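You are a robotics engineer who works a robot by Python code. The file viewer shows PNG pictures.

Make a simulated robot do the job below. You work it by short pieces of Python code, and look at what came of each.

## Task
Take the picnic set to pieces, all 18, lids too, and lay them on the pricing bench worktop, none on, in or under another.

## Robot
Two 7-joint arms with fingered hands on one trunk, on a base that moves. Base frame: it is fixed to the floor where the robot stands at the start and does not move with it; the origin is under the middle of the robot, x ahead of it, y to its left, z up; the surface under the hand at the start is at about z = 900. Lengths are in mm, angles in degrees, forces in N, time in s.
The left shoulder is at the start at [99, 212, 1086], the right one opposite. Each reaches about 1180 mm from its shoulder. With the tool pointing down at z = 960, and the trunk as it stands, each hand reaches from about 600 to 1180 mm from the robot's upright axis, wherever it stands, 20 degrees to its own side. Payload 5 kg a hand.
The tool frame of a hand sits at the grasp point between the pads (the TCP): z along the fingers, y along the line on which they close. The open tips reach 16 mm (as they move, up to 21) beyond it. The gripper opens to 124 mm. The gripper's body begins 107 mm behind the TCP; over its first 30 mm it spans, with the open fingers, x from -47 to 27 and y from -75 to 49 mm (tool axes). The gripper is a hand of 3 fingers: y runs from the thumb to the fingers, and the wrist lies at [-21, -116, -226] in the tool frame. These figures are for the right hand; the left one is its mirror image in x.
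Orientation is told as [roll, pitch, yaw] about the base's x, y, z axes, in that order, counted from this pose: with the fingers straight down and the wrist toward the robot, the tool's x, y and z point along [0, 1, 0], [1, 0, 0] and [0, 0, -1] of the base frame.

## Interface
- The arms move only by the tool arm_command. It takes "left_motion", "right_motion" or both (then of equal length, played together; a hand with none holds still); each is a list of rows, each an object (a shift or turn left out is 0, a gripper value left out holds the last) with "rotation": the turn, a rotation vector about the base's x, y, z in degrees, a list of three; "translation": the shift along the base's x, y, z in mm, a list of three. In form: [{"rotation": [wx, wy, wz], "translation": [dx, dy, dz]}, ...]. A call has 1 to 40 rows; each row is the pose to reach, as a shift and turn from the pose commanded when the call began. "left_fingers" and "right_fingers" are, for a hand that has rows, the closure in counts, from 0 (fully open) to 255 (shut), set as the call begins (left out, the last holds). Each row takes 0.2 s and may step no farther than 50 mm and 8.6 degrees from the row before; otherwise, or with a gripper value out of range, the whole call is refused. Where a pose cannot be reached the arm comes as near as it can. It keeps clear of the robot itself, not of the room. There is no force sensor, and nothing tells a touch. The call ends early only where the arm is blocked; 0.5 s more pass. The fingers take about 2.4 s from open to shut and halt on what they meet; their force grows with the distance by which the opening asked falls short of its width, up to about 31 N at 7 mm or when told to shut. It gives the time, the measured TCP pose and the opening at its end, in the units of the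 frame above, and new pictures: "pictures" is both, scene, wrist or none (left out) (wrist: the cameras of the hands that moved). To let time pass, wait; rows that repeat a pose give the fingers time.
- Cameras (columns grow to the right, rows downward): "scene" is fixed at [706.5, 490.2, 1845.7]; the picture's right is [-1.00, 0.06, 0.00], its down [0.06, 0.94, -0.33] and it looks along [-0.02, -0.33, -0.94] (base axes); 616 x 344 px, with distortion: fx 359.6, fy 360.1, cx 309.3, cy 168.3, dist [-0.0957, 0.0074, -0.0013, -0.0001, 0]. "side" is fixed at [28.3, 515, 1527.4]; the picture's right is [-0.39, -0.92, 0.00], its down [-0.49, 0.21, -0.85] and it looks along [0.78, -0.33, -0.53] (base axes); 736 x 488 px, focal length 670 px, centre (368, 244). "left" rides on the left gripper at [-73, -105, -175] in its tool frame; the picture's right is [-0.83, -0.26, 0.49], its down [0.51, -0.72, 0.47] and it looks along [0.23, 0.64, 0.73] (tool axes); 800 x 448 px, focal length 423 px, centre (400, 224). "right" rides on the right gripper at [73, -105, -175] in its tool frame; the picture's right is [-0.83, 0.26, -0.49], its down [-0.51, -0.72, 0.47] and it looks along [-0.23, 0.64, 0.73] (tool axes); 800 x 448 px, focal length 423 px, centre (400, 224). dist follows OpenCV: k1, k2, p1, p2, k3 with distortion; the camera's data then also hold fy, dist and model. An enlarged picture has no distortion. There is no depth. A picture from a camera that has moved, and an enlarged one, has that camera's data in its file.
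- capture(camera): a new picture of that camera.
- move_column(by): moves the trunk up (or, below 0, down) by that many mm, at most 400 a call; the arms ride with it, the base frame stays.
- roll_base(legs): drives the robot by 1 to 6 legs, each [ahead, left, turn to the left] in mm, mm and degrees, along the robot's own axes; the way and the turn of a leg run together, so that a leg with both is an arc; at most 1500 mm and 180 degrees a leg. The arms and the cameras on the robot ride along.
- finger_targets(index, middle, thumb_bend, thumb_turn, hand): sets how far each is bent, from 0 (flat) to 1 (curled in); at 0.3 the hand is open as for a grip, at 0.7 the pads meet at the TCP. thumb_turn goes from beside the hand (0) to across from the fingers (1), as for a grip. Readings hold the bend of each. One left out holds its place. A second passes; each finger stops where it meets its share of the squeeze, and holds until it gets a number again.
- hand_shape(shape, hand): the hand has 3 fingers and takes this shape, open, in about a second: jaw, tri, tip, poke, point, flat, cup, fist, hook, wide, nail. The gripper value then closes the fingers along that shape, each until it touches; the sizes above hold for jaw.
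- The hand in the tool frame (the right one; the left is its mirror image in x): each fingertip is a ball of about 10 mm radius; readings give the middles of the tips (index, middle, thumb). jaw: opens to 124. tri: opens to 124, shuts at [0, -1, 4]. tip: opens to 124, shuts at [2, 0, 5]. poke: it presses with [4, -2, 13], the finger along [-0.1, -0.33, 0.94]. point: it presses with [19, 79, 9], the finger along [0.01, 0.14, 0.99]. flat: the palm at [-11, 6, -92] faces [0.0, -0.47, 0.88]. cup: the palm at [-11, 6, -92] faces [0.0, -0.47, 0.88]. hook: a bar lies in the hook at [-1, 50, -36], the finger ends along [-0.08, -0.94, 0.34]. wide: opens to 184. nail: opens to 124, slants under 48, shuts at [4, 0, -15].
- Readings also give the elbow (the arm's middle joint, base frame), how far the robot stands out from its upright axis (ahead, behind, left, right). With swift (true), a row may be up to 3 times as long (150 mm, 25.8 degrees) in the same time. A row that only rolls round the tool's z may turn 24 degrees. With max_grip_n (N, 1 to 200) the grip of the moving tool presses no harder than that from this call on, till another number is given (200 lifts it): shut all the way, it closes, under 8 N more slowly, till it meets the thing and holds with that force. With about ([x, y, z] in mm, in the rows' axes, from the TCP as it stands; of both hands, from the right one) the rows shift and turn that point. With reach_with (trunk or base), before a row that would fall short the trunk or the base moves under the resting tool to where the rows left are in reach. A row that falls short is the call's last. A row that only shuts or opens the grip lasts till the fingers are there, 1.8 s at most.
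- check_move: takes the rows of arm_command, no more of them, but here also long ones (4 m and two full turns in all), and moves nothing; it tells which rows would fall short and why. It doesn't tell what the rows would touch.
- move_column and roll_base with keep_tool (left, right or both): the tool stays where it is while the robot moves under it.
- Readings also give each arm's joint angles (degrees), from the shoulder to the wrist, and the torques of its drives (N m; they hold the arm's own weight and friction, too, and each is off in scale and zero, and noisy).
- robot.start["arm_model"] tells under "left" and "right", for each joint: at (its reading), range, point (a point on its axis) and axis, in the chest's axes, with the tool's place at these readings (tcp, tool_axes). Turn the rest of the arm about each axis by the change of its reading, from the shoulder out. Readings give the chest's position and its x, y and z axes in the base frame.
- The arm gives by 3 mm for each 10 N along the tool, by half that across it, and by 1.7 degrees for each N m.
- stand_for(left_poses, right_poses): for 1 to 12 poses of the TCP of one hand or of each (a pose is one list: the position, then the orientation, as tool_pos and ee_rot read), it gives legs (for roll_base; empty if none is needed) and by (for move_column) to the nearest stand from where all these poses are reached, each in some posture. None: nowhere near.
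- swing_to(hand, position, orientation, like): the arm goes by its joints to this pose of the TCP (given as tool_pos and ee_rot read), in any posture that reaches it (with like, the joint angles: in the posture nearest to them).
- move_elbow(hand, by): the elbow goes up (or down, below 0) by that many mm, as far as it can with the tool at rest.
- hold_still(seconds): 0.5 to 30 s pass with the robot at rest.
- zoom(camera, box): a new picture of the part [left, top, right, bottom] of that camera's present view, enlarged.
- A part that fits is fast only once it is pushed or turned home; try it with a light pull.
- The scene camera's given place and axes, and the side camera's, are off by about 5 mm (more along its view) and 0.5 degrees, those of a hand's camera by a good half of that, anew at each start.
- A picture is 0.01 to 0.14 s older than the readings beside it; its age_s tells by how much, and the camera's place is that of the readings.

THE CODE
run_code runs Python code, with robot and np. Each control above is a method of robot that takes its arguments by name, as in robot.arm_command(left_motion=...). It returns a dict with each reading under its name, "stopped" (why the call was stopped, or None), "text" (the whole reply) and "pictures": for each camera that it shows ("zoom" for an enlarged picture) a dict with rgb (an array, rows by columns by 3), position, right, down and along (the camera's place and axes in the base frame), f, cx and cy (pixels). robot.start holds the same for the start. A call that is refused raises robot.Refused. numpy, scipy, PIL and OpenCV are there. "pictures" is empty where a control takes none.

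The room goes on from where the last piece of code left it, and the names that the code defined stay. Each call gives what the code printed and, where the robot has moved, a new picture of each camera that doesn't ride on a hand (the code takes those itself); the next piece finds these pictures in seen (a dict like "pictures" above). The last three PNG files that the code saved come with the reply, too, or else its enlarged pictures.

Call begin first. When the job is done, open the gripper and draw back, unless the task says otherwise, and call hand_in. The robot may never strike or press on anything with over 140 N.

Request:
begin()

```text
The code runs in /workdir/runs/start0.
t: 0.0
left_tool_pos: [601.0, 542.7, 1156.6]
left_ee_rot: [-0.1, 0.0, 0.1]
left_width: 123.7
left_shape: jaw
left_bend: [0.3, 0.3, 0.3, 0.97]
left_fingertips: [[-9.0, 70.8, 4.2], [15.5, 71.6, 4.7], [-0.3, -72.2, 2.1]]
left_joint angles: [52.7, 100.3, 13.5, 107.9, 97.0, -80.3, 20.4]
left_joint torques: [10.31, 31.51, 14.07, -6.82, -0.5, 1.31, 0.19]
left_elbow: [106.7, 679.3, 1187.1]
right_tool_pos: [847.3, -53.3, 1185.7]
right_ee_rot: [0.0, -0.1, -0.1]
right_width: 123.5
right_shape: jaw
right_bend: [0.3, 0.3, 0.3, 0.97]
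right_fingertips: [[9.4, 70.3, 3.6], [-16.6, 71.7, 5.5], [0.1, -71.4, 2.6]]
right_joint angles: [122.2, 15.8, -39.1, 85.7, 42.7, -115.2, 40.2]
right_joint torques: [44.13, 4.8, 9.35, -0.26, -0.44, 0.46, 0.52]
right_elbow: [563.2, -321.7, 1081.9]
trunk travel left (down, up): [-275.0, 288.0]
robot x, y, heading: [0.1, 0.3, -0.0]
stands out: [942.0, 297.0, 763.0, 413.0]
chest position: [83.4, 0.4, 1098.1]
chest axes: [[0.8074, 0.0, -0.59], [0.0, 1.0, 0.0], [0.59, 0.0, 0.8074]]
at 0 s; pictures: scene, side
```

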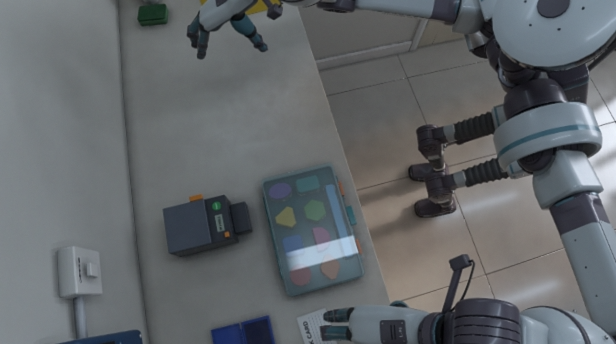

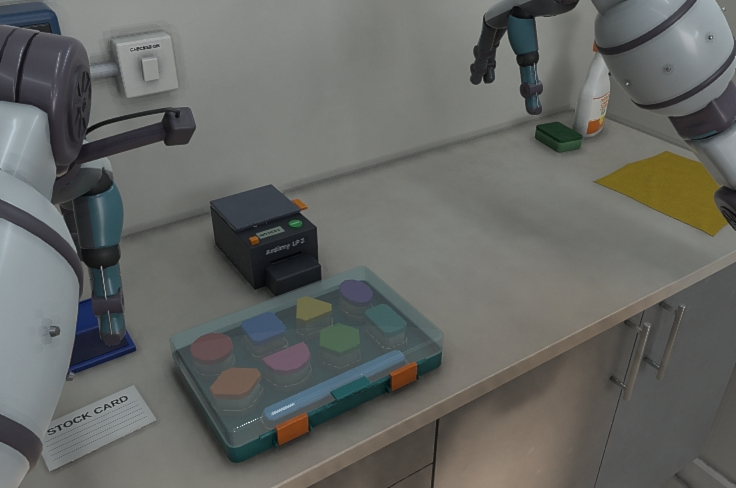

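```python
from PIL import Image
print(robot.start.keys())
print(robot.start['arm_model'])
def sv(p,name):
    Image.fromarray(np.asarray(p['rgb']).astype(np.uint8)).save(name)
z=robot.zoom(camera='side',box=[150,240,470,480]); sv(z['pictures']['zoom'],'z1.png')
print({k:v for k,v in z['pictures']['zoom'].items() if k!='rgb'}, z['pictures']['zoom']['rgb'].shape)
z=robot.zoom(camera='scene',box=[220,150,420,310]); sv(z['pictures']['zoom'],'z2.png')
z=robot.capture(camera='left'); sv(z['pictures']['left'],'l.png')
```

```text
dict_keys(['stopped', 'text', 't', 'left_tool_pos', 'left_ee_rot', 'left_width', 'left_shape', 'left_bend', 'left_fingertips', 'left_joint angles', 'left_joint torques', 'left_elbow', 'right_tool_pos', 'right_ee_rot', 'right_width', 'right_shape', 'right_bend', 'right_fingertips', 'right_joint angles', 'right_joint torques', 'right_elbow', 'trunk travel left (down, up)', 'robot x, y, heading', 'stands out', 'chest position', 'chest axes', 'pictures', 'arm_model'])
{'left': {'at': [52.7, 100.26, 13.53, 107.94, 97.04, -80.26, 20.38], 'range': [[-66.0, 170.0], [-23.0, 147.0], [-147.0, 147.0], [2.0, 144.0], [-164.0, 164.0], [-115.0, 115.0], [-172.0, 172.0]], 'point': [[20.0, 127.9, 0.0], [20.0, 211.7, 0.0], [-0.3, 353.0, 15.5], [-33.2, 681.0, 84.4], [27.2, 665.7, 216.2], [156.3, 562.8, 467.1], [208.9, 562.8, 451.1]], 'axis': [[0.0, -1.0, 0.0], [0.606, 0.0, 0.7955], [0.1417, -0.984, -0.1079], [0.9028, 0.1731, -0.3936], [-0.4299, 0.3428, -0.8353], [-0.101, -0.9376, -0.3328], [-0.957, 0.0002, 0.29]], 'slides': [False, False, False, False, False, False, False], 'tcp': [382.8, 541.4, 353.2], 'tool_axes': [[0.0, 1.0, -0.0005], [0.8076, 0.0003, 0.5898], [0.5898, -0.0004, -0.8076]]}, 'right': {'at': [122.21, 15.83, -39.05, 85.68, 42.74, -115.17, 40.16], 'range':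 [[-66.0, 170.0], [-23.0, 147.0], [-147.0, 147.0], [2.0, 144.0], [-164.0, 164.0], [-115.0, 115.0], [-172.0, 172.0]], 'point': [[20.0, -128.0, 0.0], [20.0, -211.7, 0.0], [136.8, -250.9, 73.6], [399.8, -320.5, 272.2], [400.5, -249.4, 399.5], [338.4, -74.1, 635.3], [391.1, -74.1, 619.4]], 'axis': [[0.0, -1.0, 0.0], [0.533, 0.0, -0.8461], [0.814, -0.2728, 0.5128], [-0.5151, -0.7471, 0.4201], [-0.2065, 0.5838, 0.7852], [0.1863, -0.7643, 0.6173], [0.9572, -0.0005, -0.2895]], 'slides': [False, False, False, False, False, False, False], 'tcp': [565.0, -52.8, 521.6], 'tool_axes': [[0.0005, 1.0, 0.0], [0.8072, -0.0004, 0.5902], [0.5902, -0.0003, -0.8072]]}}
{'position': array([  28.3,  515. , 1527.4]), 'right': array([-0.3926, -0.9197,  0.    ]), 'down': array([-0.4875,  0.2081, -0.8479]), 'along': array([ 0.7798, -0.3329, -0.5301]), 'f': 1363.1, 'cx': 485.9, 'cy': 8.1, 'age_s': 0.089} (488, 736, 3)
at 0 s; pictures: z1.png, z2.png, l.png
```

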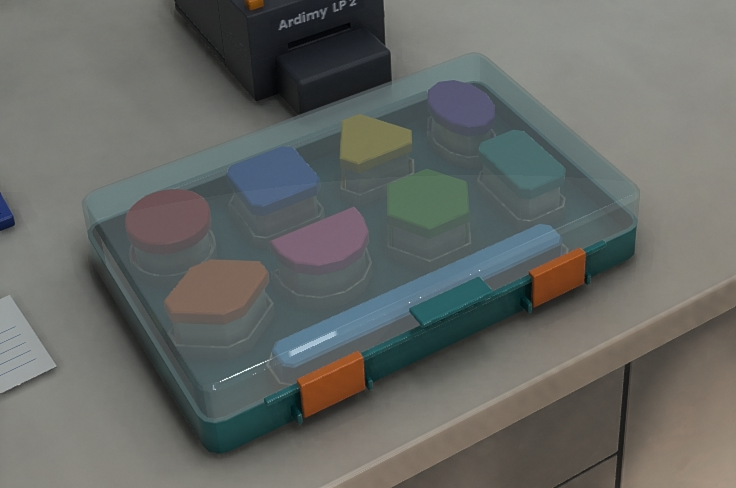

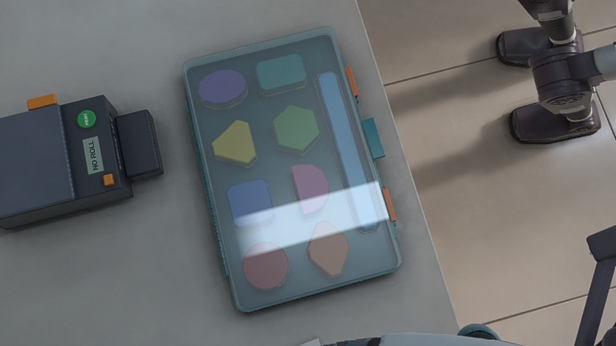

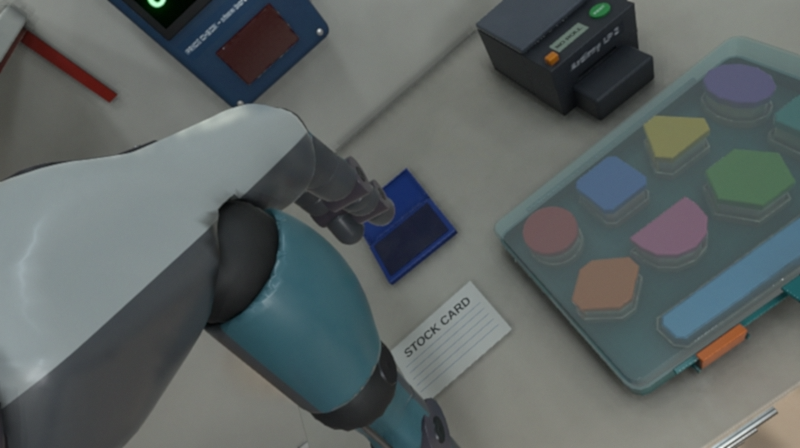

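```python
import cv2
from scipy.spatial.transform import Rotation as Rot
def ray(p,u,v):
    if 'dist' in p and p['dist'] is not None:
        K=np.array([[p['f'],0,p['cx']],[0,p.get('fy',p['f']),p['cy']],[0,0,1]],float)
        x,y=cv2.undistortPoints(np.array([[[u,v]]],float),K,np.array(p['dist'],float))[0,0]
    else:
        x=(u-p['cx'])/p['f']; y=(v-p['cy'])/p['f']
    d=np.array(p['along'])+x*np.array(p['right'])+y*np.array(p['down'])
    return np.array(p['position'],float), d/np.linalg.norm(d)
def onz(p,u,v,z):
    o,d=ray(p,u,v); return o+d*(z-o[2])/d[2]
def tri(*obs):
    A=np.zeros((3,3));b=np.zeros(3);rs=[]
    for p,u,v in obs:
        o,d=ray(p,u,v);M=np.eye(3)-np.outer(d,d);A+=M;b+=M@o;rs.append((o,M))
    X=np.linalg.solve(A,b)
    return X.round(1),[round(float(np.linalg.norm(M@(X-o))),1) for o,M in rs]
def proj(p,X):
    d=np.array(X,float)-p['position']
    z=d@p['along']
    return np.array([p['cx']+p['f']*(d@p['right'])/z, p['cy']+p['f']*(d@p['down'])/z])
def zoom(cam,box,name=None):
    p=robot.zoom(camera=cam,box=[int(round(b)) for b in box])['pictures']['zoom']
    if name: sv(p,name)
    return p
def cap(cam,name=None):
    p=robot.capture(camera=cam)['pictures'][cam]
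    if name: sv(p,name)
    return p
S0=zoom('side',[150,240,470,480]); C0=zoom('scene',[220,150,420,310]); L0=cap('left')
print({k:v for k,v in robot.start['pictures']['scene'].items() if k!='rgb'})
a=zoom('side',[255,390,345,460],'z1.png')
b=zoom('side',[320,345,440,415],'z2.png')
c=zoom('left',[660,290,800,400],'z3.png')
for nm,s,cc,l in [('red',(168,214),(266,266),(551,229)),('purple',(461,102),(222,87),(739,82)),('blue',(274,173),(250,203),(611,181)),('orange',(217,285),(329,250),(606,281)),('green',(428,195),(296,127),(749,175))]:
    print(nm,tri((S0,*s),(C0,*cc),(L0,*l)))
```

```text
{'position': array([ 706.5,  490.2, 1845.7]), 'right': array([-0.9983,  0.0583,  0.    ]), 'down': array([ 0.055 ,  0.9423, -0.3303]), 'along': array([-0.0193, -0.3297, -0.9439]), 'f': 359.6, 'cx': 309.3, 'cy': 168.3, 'fy': 360.1, 'dist': array([-0.0957,  0.0074, -0.0013, -0.0001,  0.    ]), 'model': 'radial', 'age_s': 0.123}
red (array([723. , 443.7, 952. ]), [4.9, 4.1, 2.8])
purple (array([765.7, 227.2, 948. ]), [8.3, 7.4, 2.7])
blue (array([737.9, 371.4, 950.7]), [6.4, 5.3, 2.7])
orange (array([650.9, 429.9, 949.5]), [4.7, 4.4, 1.7])
green (array([678.5, 284.7, 948.1]), [6.9, 5.1, 3.4])
at 0 s; pictures: z1.png, z2.png, z3.png
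```

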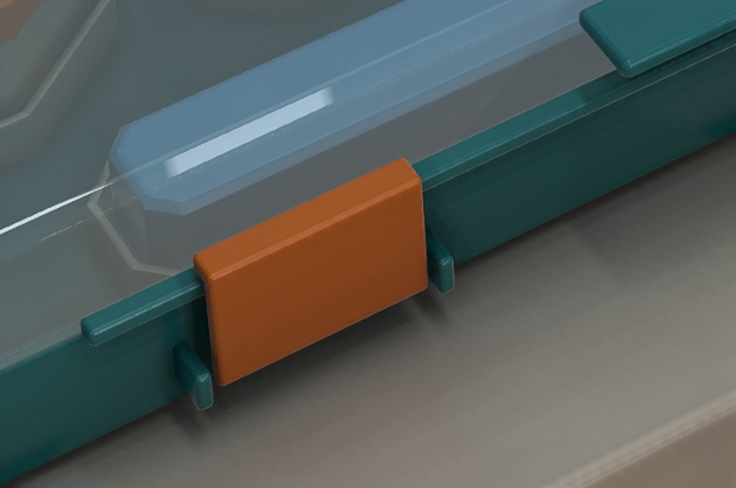

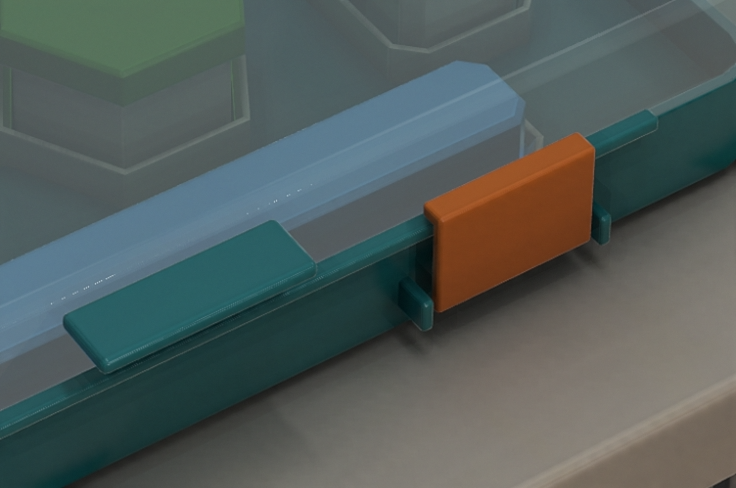

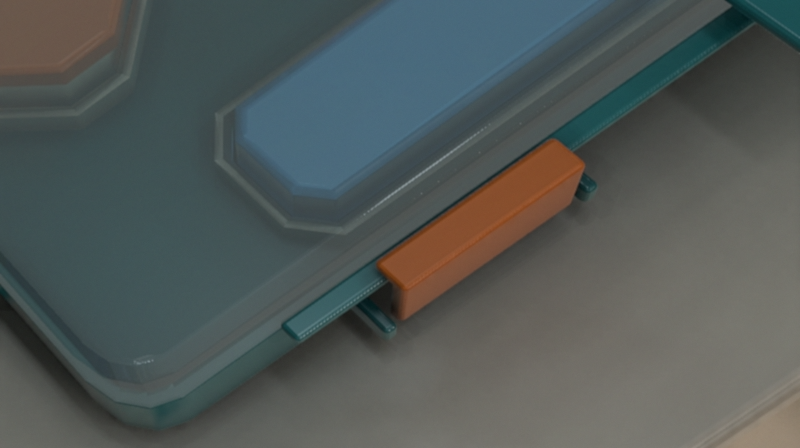

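```python
def projN(p,X):
    d=X-np.array(p['position'])
    z=d@p['along']; x=(d@p['right'])/z; y=(d@p['down'])/z
    if p.get('dist') is not None:
        k1,k2,p1,p2,k3=p['dist']; r2=x*x+y*y; s=1+k1*r2+k2*r2*r2
        x,y=x*s+2*p1*x*y+p2*(r2+2*x*x), y*s+p1*(r2+2*y*y)+2*p2*x*y
    u=p['cx']+p['f']*x; v=p['cy']+p.get('fy',p['f'])*y
    u=np.where(z>0,u,-1e4)
    return u,v
def ortho(p,z,xr,yr,s=1.0,grid=50,name=None):
    # picture: up=+x, left=+y
    H=int((xr[1]-xr[0])*s);W=int((yr[1]-yr[0])*s)
    xs=xr[1]-np.arange(H)/s; ys=yr[1]-np.arange(W)/s
    X=np.stack([np.repeat(xs[:,None],W,1),np.repeat(ys[None],H,0),np.full((H,W),z,float)],-1)
    u,v=projN(p,X)
    im=cv2.remap(np.asarray(p['rgb']).astype(np.uint8),u.astype(np.float32),v.astype(np.float32),cv2.INTER_CUBIC)
    im=np.ascontiguousarray(im)
    if grid:
        ov=im.copy()
        for x in range(int(np.ceil(xr[0]/grid))*grid,int(xr[1])+1,grid):
            r=int(round((xr[1]-x)*s)); cv2.line(ov,(0,r),(W,r),(255,255,0),1); cv2.putText(im,str(x),(0,r-2),0,0.38,(255,255,255),1);cv2.putText(ov,str(x),(0,r-2),0,0.38,(255,255,255),1)
        for y in range(int(np.ceil(yr[0]/grid))*grid,int(yr[1])+1,grid):
            c=int(round((yr[1]-y)*s)); cv2.line(ov,(c,0),(c,H),(255,255,0),1); cv2.putText(im,str(y),(c+2,10),0,0.38,(255,255,255),1);cv2.putText(ov,str(y),(c+2,10),0,0.38,(255,255,255),1)
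        im=cv2.addWeighted(im,0.7,ov,0.3,0)
    if name: Image.fromarray(im).save(name)
    return im
sc=cap('scene'); sd=cap('side')
ortho(sc,900,(450,1300),(-650,700),0.8,100,'o1.png')
ortho(sd,900,(450,1300),(-650,700),0.8,100,'o2.png')
R0=cap('right','r.png')
```

```text
at 0 s; pictures: o1.png, o2.png, r.png
```

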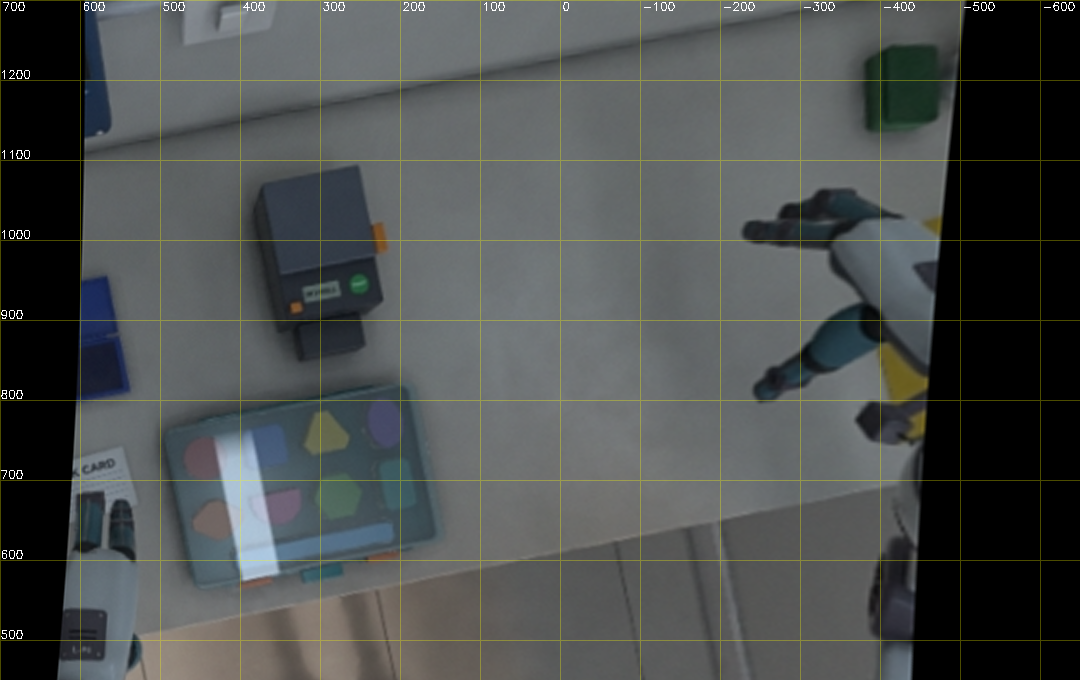

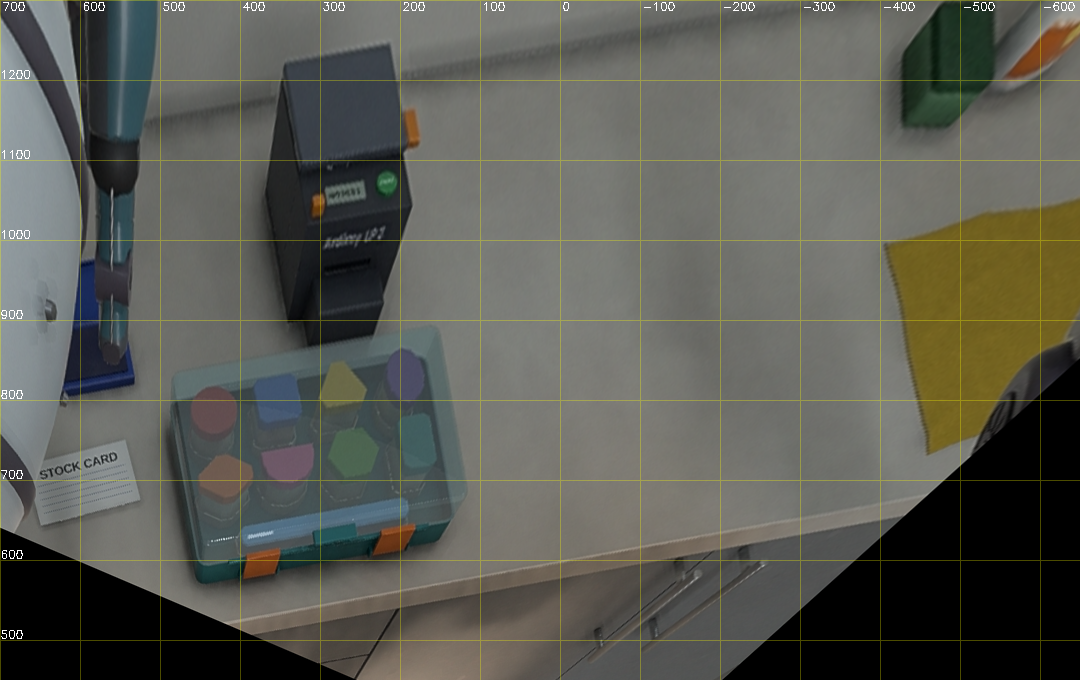

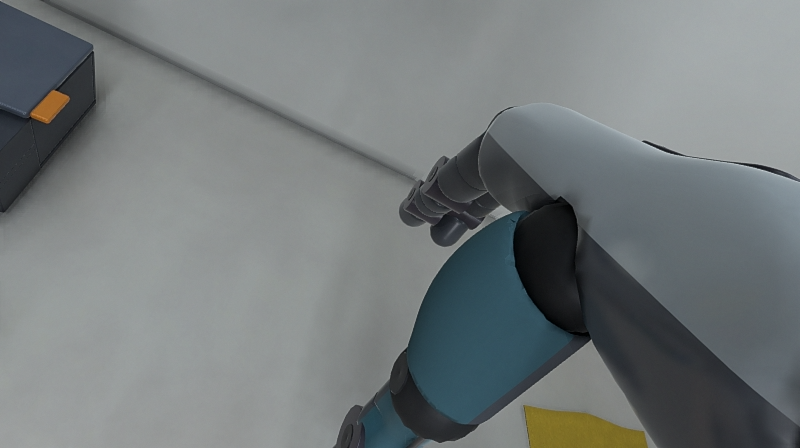

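```python
R00=np.array([[0,1,0],[1,0,0],[0,0,-1.]]).T
def RR(r=0,p=0,y=0): return Rot.from_euler('xyz',[r,p,y],degrees=True).as_matrix()@R00
def rpy(R): return Rot.from_matrix(R@R00.T).as_euler('xyz',degrees=True)
ST={'last':robot.start}
CMD={}
def upd(r):
    if 'left_tool_pos' in r: ST['last']=r
    return r
def pose(h):
    r=ST['last']; return np.array(r[h+'_tool_pos'],float),RR(*r[h+'_ee_rot'])
def resync(h=None):
    for k in ([h] if h else ['left','right']): CMD[k]=pose(k)
resync()
def rows_for(h,wps,step,rstep):
    p0,Ra=CMD[h]; rows=[]; p,R=p0,Ra
    for (q,Q) in wps:
        q=p if q is None else np.array(q,float); Q=R if Q is None else Q
        rv=Rot.from_matrix(Q@R.T).as_rotvec()
        n=int(max(1,np.ceil(np.linalg.norm(q-p)/step-1e-6),np.ceil(np.degrees(np.linalg.norm(rv))/rstep-1e-6)))
        for i in range(1,n+1):
            pi=p+(q-p)*i/n; Ri=Rot.from_rotvec(rv*i/n).as_matrix()@R
            rows.append((pi,Ri))
        p,R=q,Q
    return rows
def fmt(h,rows):
    p0,Ra=CMD[h]
    return [{'translation':[float(x) for x in (pi-p0)],'rotation':[float(x) for x in np.degrees(Rot.from_matrix(Ri@Ra.T).as_rotvec())]} for pi,Ri in rows]
def state(h):
    r=ST['last']; return f"{h} t={r['t']} pos={r[h+'_tool_pos']} rot={r[h+'_ee_rot']} w={r[h+'_width']} J={r[h+'_joint angles']}"
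def path(h,wps,step=35,rstep=7,fing=None,grip=None,verbose=True,**kw):
    rows=rows_for(h,wps,step,rstep); r=None
    while rows:
        ch,rows=rows[:40],rows[40:]
        a={h+'_motion':fmt(h,ch)}
        if fing is not None: a[h+'_fingers']=int(round(fing))
        if grip is not None: a['max_grip_n']=grip
        r=upd(robot.arm_command(**a,**kw))
        CMD[h]=ch[-1]
        p,R=pose(h); e=np.linalg.norm(p-CMD[h][0]); er=np.degrees(Rot.from_matrix(R@CMD[h][1].T).magnitude())
        if r['stopped']:
            print('STOPPED',r['stopped'],'err',round(e,1),round(er,1)); print(state(h)); resync(h); raise RuntimeError('stopped')
        if e>4 or er>2.5: print('  dev',(p-CMD[h][0]).round(1),round(er,1))
    if verbose: print(state(h))
    return r
def go(h,p=None,R=None,**kw): return path(h,[(p,R)],**kw)
def rel(h,d,**kw): return path(h,[(CMD[h][0]+np.array(d,float),None)],**kw)
def chk(h,wps):
    rows=[]; p,R=CMD[h]
    for q,Q in wps:
        p=p if q is None else np.array(q,float); R=R if Q is None else Q; rows.append((p,R))
    r=robot.check_move(**{h+'_motion':fmt(h,rows)}); return r['text']
print(chk('left',[((520,400,1100),RR(0,0,10))]))
print(chk('left',[((600,450,1050),RR(0,0,10))]))
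print(chk('right',[((700,300,1100),RR(0,0,10))]))
print(chk('right',[((700,300,1100),RR(0,0,10)),((700,300,940),RR(0,0,55)),((700,300,940),RR(0,0,100))]))
```

```text
every row is in reach
left fingertips at the last pose, as now bent (base frame): [[591.0, 402.0, 1097.0], [586.0, 427.0, 1096.0], [448.0, 386.0, 1099.0]]
every row is in reach
left fingertips at the last pose, as now bent (base frame): [[671.0, 452.0, 1047.0], [666.0, 477.0, 1046.0], [528.0, 436.0, 1049.0]]
every row is in reach
right fingertips at the last pose, as now bent (base frame): [[768.0, 322.0, 1096.0], [773.0, 297.0, 1095.0], [629.0, 288.0, 1098.0]]
every row is in reach
right fingertips at the last pose, as now bent (base frame): [[678.0, 369.0, 936.0], [703.0, 374.0, 935.0], [712.0, 230.0, 938.0]]
at 0 s; pictures: scene, side
```

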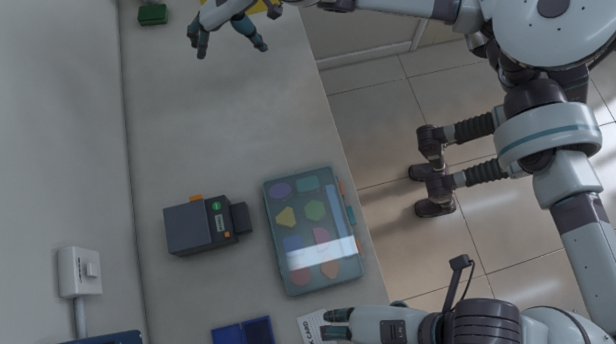

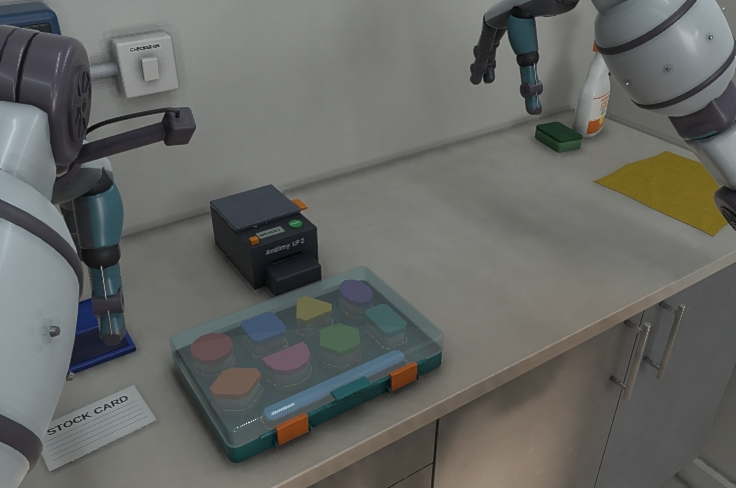

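```python
go('left',(570,540,1010),RR(0,0,10))
L1=cap('left','l.png')
path('right',[((700,50,1120),RR(0,0,15)),((600,110,1010),RR(0,0,30))])
R1=cap('right','r.png')
```

```text
left t=1.6 pos=[568.2, 540.2, 1011.0] rot=[0.0, -0.1, 9.9] w=123.8 J=[42.4, 69.6, 31.0, 122.8, 68.9, -100.6, 28.0]
right t=4.3 pos=[599.0, 108.4, 1010.0] rot=[0.0, -0.2, 30.2] w=123.6 J=[122.7, 24.3, -66.0, 123.6, 65.5, -95.0, 62.2]
at 4 s; pictures: scene, side, l.png, r.png
```

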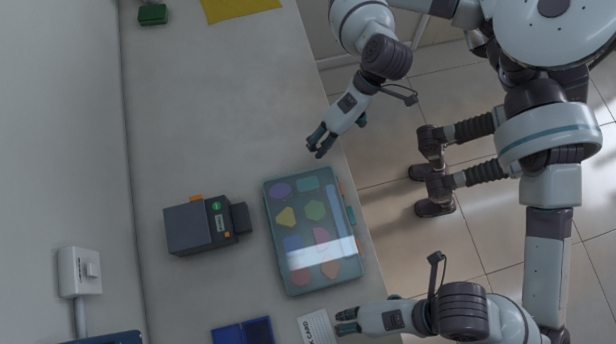

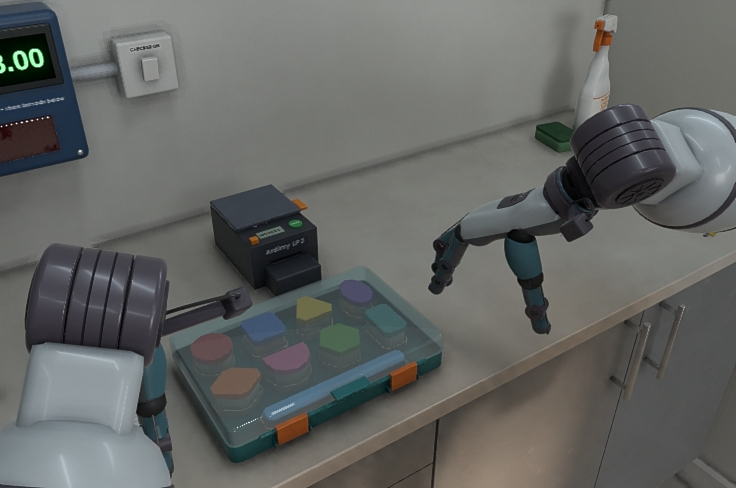

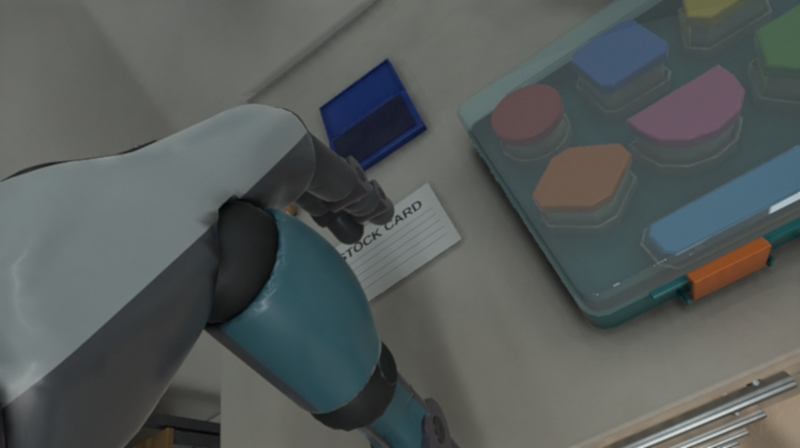

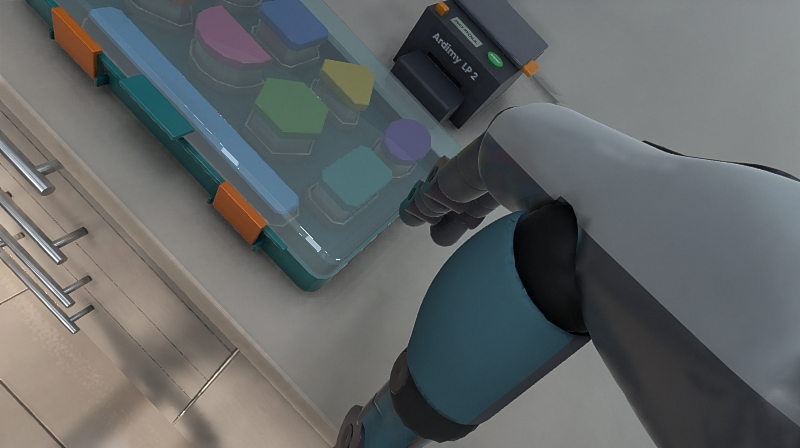

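```python
La=zoom('left',[640,220,800,320],'z1.png')
Ra=zoom('right',[20,0,220,150],'z2.png')
Rb=zoom('right',[180,165,310,265],'z3.png')
```

```text
at 4 s; pictures: z1.png, z2.png, z3.png
```

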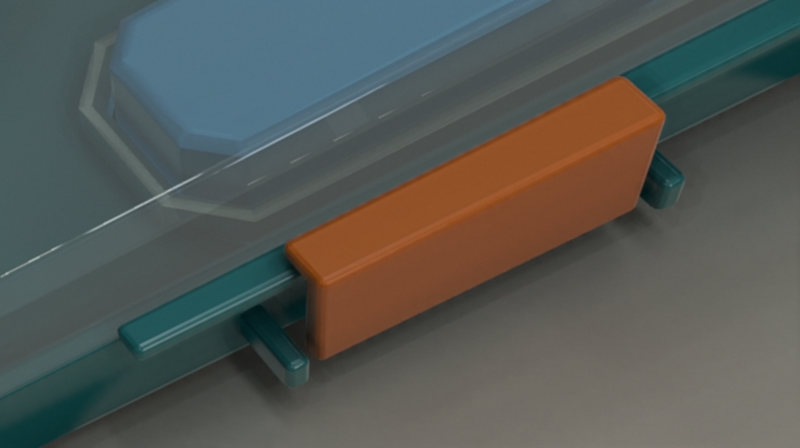

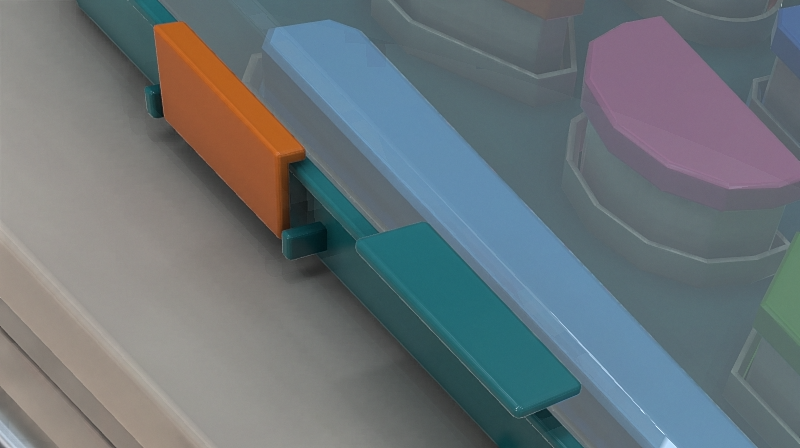

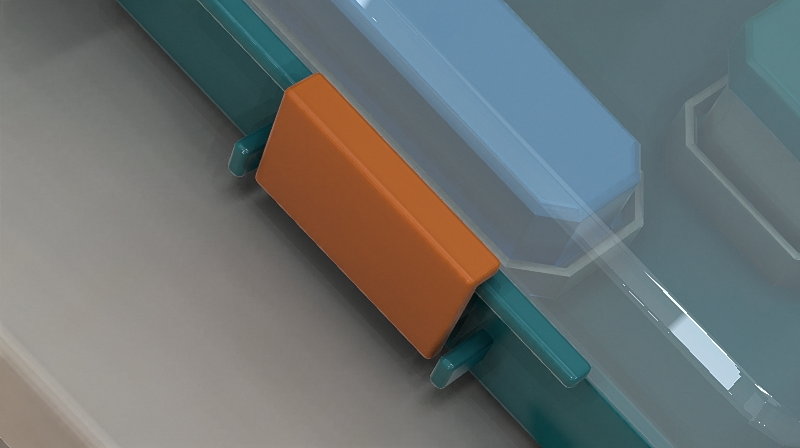

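```python
print('Llatch top front left',tri((La,322,284),(Ra,155,27)),tri((La,322,284),(Ra,155,27),(a,207,274)))
print('Llatch top back left',tri((La,287,244),(Ra,183,22)))
print('Llatch top front right',tri((La,664,117),(Ra,279,155)))
print('Llatch top back right',tri((La,623,77),(Ra,304,150)))
print('Llatch bot front left',tri((La,322,360),(Ra,163,118)))
print('Llatch bot front right',tri((La,637,207),(Ra,279,238)))
print('lug R top',tri((La,678,178),(Ra,286,234)))
print('tab fl',tri((Ra,355,243),(b,104,368)))
print('tab fr',tri((Ra,518,413),(b,316,268)))
print('tab bl',tri((Ra,423,222),(b,64,317)))
print('tab br',tri((Ra,580,385),(b,273,221)))
print('Rlatch tfl',tri((Rb,285,91),(b,438,218)))
print('Rlatch tfr',tri((Rb,475,283),(b,594,148)))
print('Rlatch tbr',tri((Rb,500,264),(b,582,134)))
print('Rlatch bfr',tri((Rb,429,359),(b,591,241)))
print('card',tri((L1,429,182),(L0,471,282)),tri((L1,461,238),(L0,511,329)))
print('yellow',tri((R1,326,59),(S0,346,116)), 'pink',tri((R1,270,60),(L1,720,66)))
```

```text
Llatch top front left (array([562.9, 404.8, 934.2]), [0.4, 0.4]) (array([562.7, 402.1, 938.5]), [3.5, 1.9, 3.8])
Llatch top back left (array([568.6, 405.9, 934.4]), [0.3, 0.3])
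Llatch top front right (array([570.3, 366.7, 933.4]), [0.1, 0.1])
Llatch top back right (array([575.8, 367.5, 933.5]), [0.3, 0.3])
Llatch bot front left (array([562.4, 404.7, 908.9]), [0.6, 0.6])
Llatch bot front right (array([569.7, 366.4, 908.3]), [0.5, 0.5])
lug R top (array([569.8, 362.8, 913.5]), [0.6, 0.6])
tab fl (array([566.6, 324. , 953.2]), [1.3, 1.3])
tab fr (array([575. , 276.1, 953.8]), [1.4, 1.4])
tab bl (array([581.2, 326.6, 954.1]), [1.6, 1.6])
tab br (array([589.7, 279. , 954.4]), [1.5, 1.5])
Rlatch tfl (array([588.6, 242.7, 942.5]), [1.9, 1.9])
Rlatch tfr (array([595.3, 204.2, 942.9]), [1.3, 1.3])
Rlatch tbr (array([599.6, 205. , 943.5]), [1.1, 1.1])
Rlatch bfr (array([594.4, 204.4, 917.8]), [1.0, 1.0])
card (array([743.7, 548.8, 894.9]), [1.0, 1.0]) (array([672.3, 531.6, 892.3]), [0.5, 0.5])
yellow (array([727.9, 312.1, 973.9]), [15.1, 15.1]) pink (array([683.4, 332.4, 944.5]), [0.3, 0.3])
at 4 s; pictures: none, as the robot has not moved
```

```python
r=upd(robot.hand_shape(shape='nail',hand='right')); print(r['text'])
zoom('side',[400,160,640,350],'z1.png')
for f in (100,130,160,190,220):
    r=rel('right',[0,0,0],fing=f,verbose=False); print(f,r['right_width'],r['right_fingertips'],r['right_bend'])
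    if f==160:
        zoom('side',[420,220,580,350],'z2.png'); cap('right','r.png')
```

```text
t: 5.2
left_tool_pos: [568.5, 539.9, 1010.2]
left_ee_rot: [0.0, 0.0, 9.9]
left_width: 123.8
left_shape: jaw
left_bend: [0.3, 0.3, 0.3, 0.97]
left_fingertips: [[-9.0, 70.8, 4.2], [16.0, 72.3, 5.1], [-0.3, -72.2, 2.1]]
left_joint angles: [42.2, 69.4, 30.9, 122.8, 68.7, -100.5, 27.9]
left_joint torques: [12.04, 32.04, 12.55, -0.14, -0.99, 1.11, 0.33]
left_elbow: [146.5, 665.5, 940.9]
right_tool_pos: [599.3, 108.6, 1010.1]
right_ee_rot: [0.0, -0.1, 30.2]
right_width: 115.6
right_shape: nail
right_bend: [0.31, 0.92, 0.3, 0.97]
right_fingertips: [[0.7, 71.1, 2.6], [-13.4, -3.7, -55.1], [0.1, -71.4, 2.6]]
right_joint angles: [122.7, 24.3, -65.9, 123.5, 65.5, -95.0, 62.2]
right_joint torques: [36.31, 3.36, 13.04, -6.92, -0.74, 0.31, 0.41]
right_elbow: [547.4, -382.3, 1073.5]
trunk travel left (down, up): [-275.0, 288.0]
robot x, y, heading: [0.1, 0.3, -0.0]
stands out: [674.0, 297.0, 754.0, 463.0]
chest position: [82.2, -0.6, 1098.5]
chest axes: [[0.8078, 0.0, -0.5894], [0.0, 1.0, 0.0], [0.5894, 0.0, 0.8078]]
100 74.3 [[-0.7, 46.9, 5.5], [-12.7, -4.2, -57.2], [0.2, -48.1, 4.7]] [0.46, 0.93, 0.45, 1.0]
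130 61.1 [[0.8, 39.8, -4.1], [-12.7, -4.2, -57.2], [0.9, -41.3, -5.3]] [0.54, 0.93, 0.45, 1.0]
160 47.7 [[2.4, 32.7, -13.4], [-12.7, -4.9, -56.9], [1.6, -33.7, -17.2]] [0.64, 0.93, 0.45, 1.0]
190 31.4 [[5.2, 24.4, -15.1], [-12.7, -4.2, -56.8], [2.7, -25.9, -16.4]] [0.71, 0.93, 0.5, 1.0]
220 16.1 [[5.2, 18.3, -15.2], [-12.7, -4.2, -56.8], [3.2, -18.7, -15.7]] [0.73, 0.93, 0.5, 1.0]
at 13 s; pictures: scene, side, z1.png, z2.png, r.png
```

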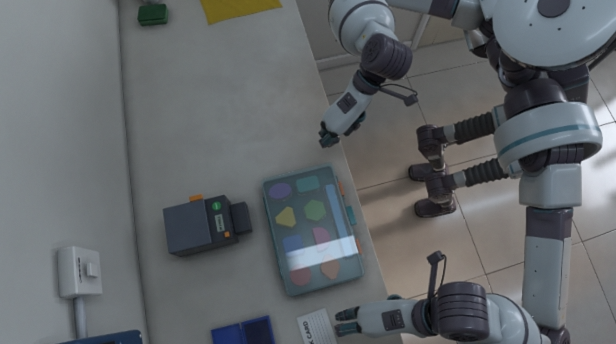

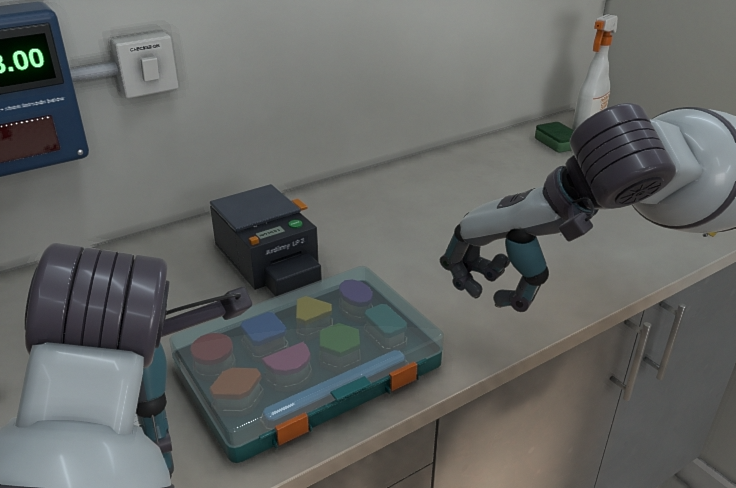

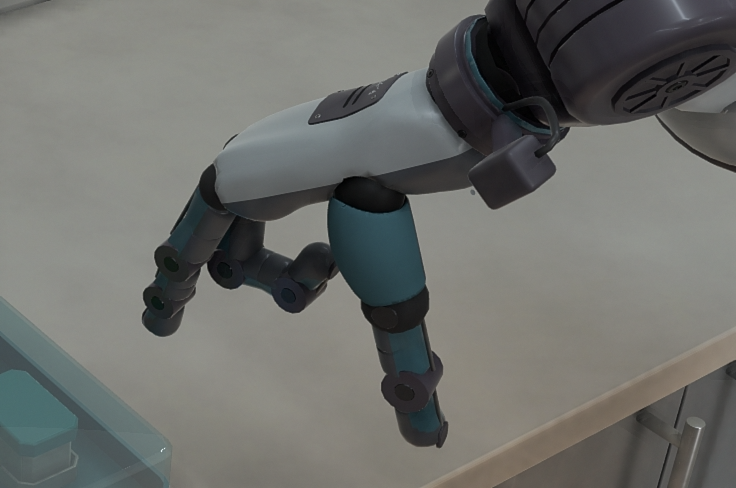

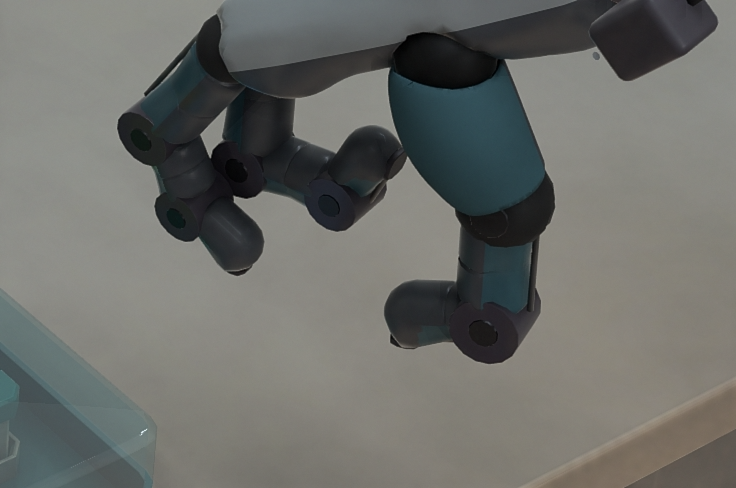

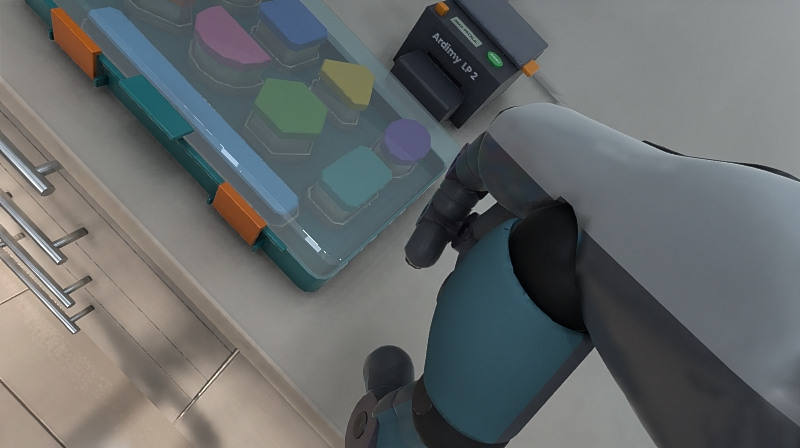

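```python
TAB={}
for sh in ('tip','jaw'):
    r=upd(robot.hand_shape(shape=sh,hand='right')); TAB[sh]=[]
    for f in (0,60,100,130,160,190,220,255):
        r=rel('right',[0,0,0],fing=f,verbose=False); print(sh,f,r['right_width'],r['right_fingertips'],r['right_bend']); TAB[sh].append((f,r['right_width']))
        if f==160 and sh=='tip':
            zoom('side',[420,220,580,350],'z1.png'); cap('right','r.png')
r=upd(robot.hand_shape(shape='poke',hand='right')); print(r['right_fingertips'])
zoom('side',[420,220,580,350],'z2.png')
```

```text
tip 0 119.5 [[-0.3, 70.6, 3.2], [-12.7, -4.2, -56.8], [1.7, -72.1, 2.3]] [0.3, 0.93, 0.33, 0.97]
tip 60 97.6 [[1.1, 56.0, 4.8], [-12.7, -4.2, -56.8], [-0.3, -56.9, 3.5]] [0.39, 0.93, 0.38, 0.99]
tip 100 75.1 [[0.4, 47.2, 4.6], [-12.7, -4.2, -56.8], [0.4, -48.6, 3.9]] [0.45, 0.93, 0.46, 1.0]
tip 130 60.6 [[0.9, 39.7, 5.0], [-12.7, -4.2, -56.8], [-0.6, -40.7, 2.5]] [0.5, 0.93, 0.5, 1.0]
tip 160 43.6 [[0.7, 27.6, 3.8], [-13.5, -3.9, -57.9], [-0.4, -30.3, 3.4]] [0.58, 0.93, 0.56, 1.0]
tip 190 32.0 [[1.8, 25.2, 5.0], [-12.1, -3.9, -56.8], [-0.4, -25.6, 3.2]] [0.6, 0.93, 0.6, 1.0]
tip 220 17.6 [[2.5, 15.6, 4.4], [-12.9, -4.2, -58.6], [0.9, -14.7, 1.9]] [0.66, 0.93, 0.65, 1.0]
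tip 255 0.0 [[4.0, 4.4, 4.9], [-14.0, -3.2, -71.2], [-1.3, -8.8, 3.8]] [0.7, 1.0, 0.71, 1.0]
jaw 0 116.8 [[8.9, 70.5, 5.0], [-15.6, 72.0, 5.4], [0.3, -72.1, 2.4]] [0.3, 0.3, 0.33, 0.97]
jaw 60 95.3 [[9.1, 57.2, 5.3], [-14.6, 56.5, 5.1], [0.3, -57.7, 4.0]] [0.39, 0.39, 0.4, 0.98]
jaw 100 75.1 [[8.7, 46.4, 4.2], [-15.7, 47.1, 4.9], [1.0, -48.6, 4.7]] [0.46, 0.46, 0.46, 0.99]
jaw 130 59.7 [[8.8, 39.5, 4.8], [-15.3, 39.2, 5.5], [0.6, -41.2, 4.3]] [0.5, 0.51, 0.51, 1.0]
jaw 160 46.8 [[8.9, 33.0, 5.5], [-15.5, 32.6, 4.8], [-0.6, -35.4, 3.5]] [0.55, 0.55, 0.55, 1.0]
jaw 190 32.6 [[10.1, 22.6, 4.9], [-15.7, 26.4, 4.2], [0.9, -23.8, 2.9]] [0.62, 0.6, 0.59, 1.0]
jaw 220 19.4 [[8.1, 12.3, 2.9], [-15.8, 16.4, 4.4], [0.6, -13.4, 1.5]] [0.7, 0.66, 0.64, 1.0]
jaw 255 0.0 [[9.0, 5.8, 5.5], [-15.4, 3.7, 2.5], [-0.3, -6.1, 2.3]] [0.71, 0.71, 0.7, 1.0]
[[4.0, 5.7, 5.7], [-13.6, -4.1, -54.3], [15.1, -2.3, -44.4]]
at 38 s; pictures: scene, side, z1.png, r.png, z2.png
```

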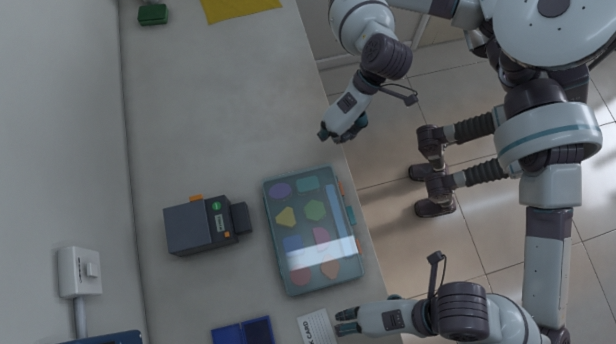

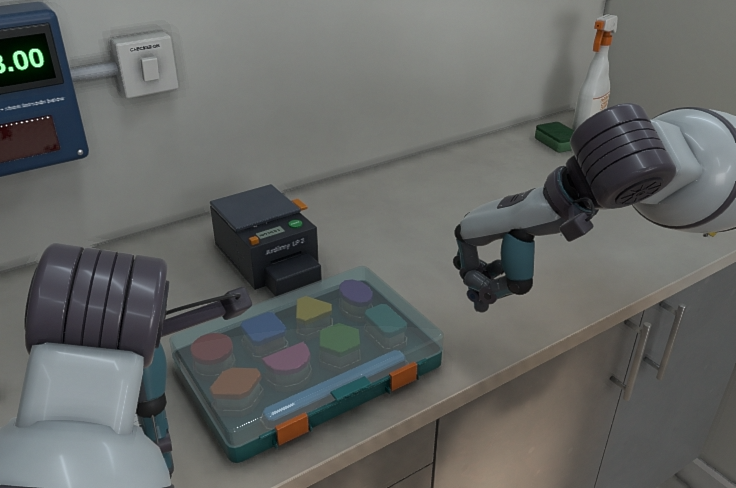

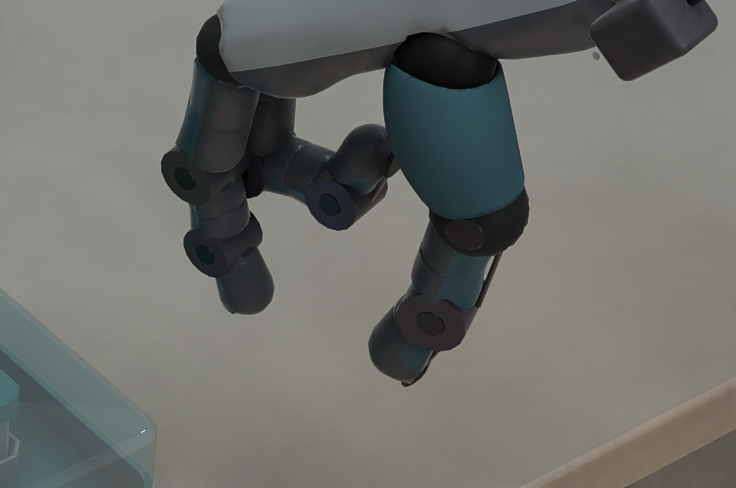

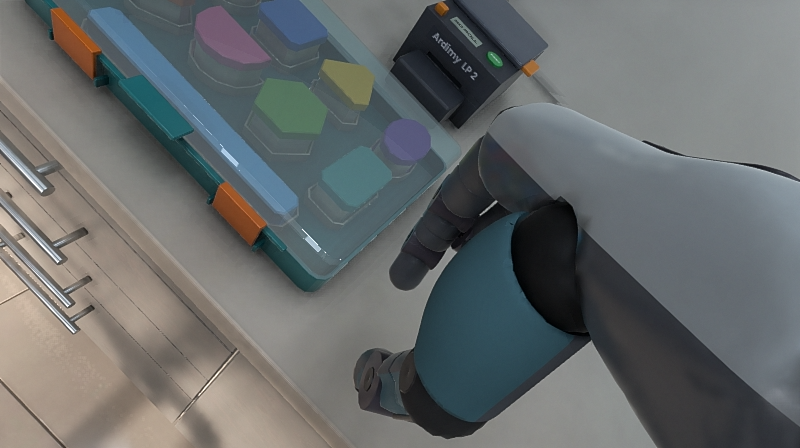

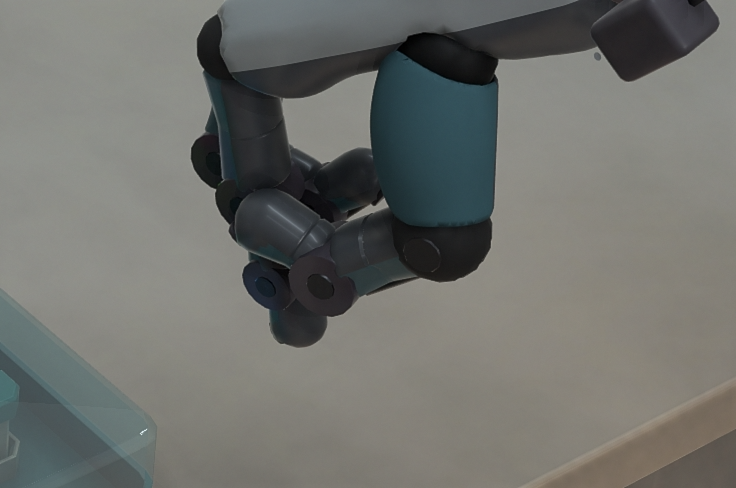

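```python
for nm,p,u,v in [('Ltfl',Ra,155,27),('Ltfr',Ra,279,155),('Rtfl',Rb,285,91),('Rtfr',Rb,475,283),('Rtbr',Rb,500,264),('Rtbl',Rb,318,73)]:
    print(nm,onz(p,u,v,933.7).round(1))
r=upd(robot.hand_shape(shape='point',hand='right')); r=upd(robot.hold_still(seconds=1)); print(r['right_fingertips'],r['right_bend'])
zoom('side',[400,190,600,360],'z1.png')
go('left',(600,440,1030),RR(0,0,0))
L2=cap('left','l.png')
```

```text
Ltfl [562.7 405.2 933.7]
Ltfr [570.  366.3 933.7]
Rtfl [590.8 245.8 933.7]
Rtfr [598.6 206.6 933.7]
Rtbr [603.7 207.8 933.7]
Rtbl [596.8 246.9 933.7]
[[19.1, 78.5, 1.0], [-13.7, -8.6, -69.7], [23.2, 37.1, -33.3]] [0.28, 1.0, 1.0, 0.86]
  dev [-0.8 -3.2  2.5] 0.4
left t=43.0 pos=[599.2, 436.8, 1032.5] rot=[0.2, -0.1, -0.3] w=123.8 J=[52.6, 96.0, 4.0, 125.4, 84.9, -73.1, 37.2]
at 43 s; pictures: scene, side, z1.png, l.png
```

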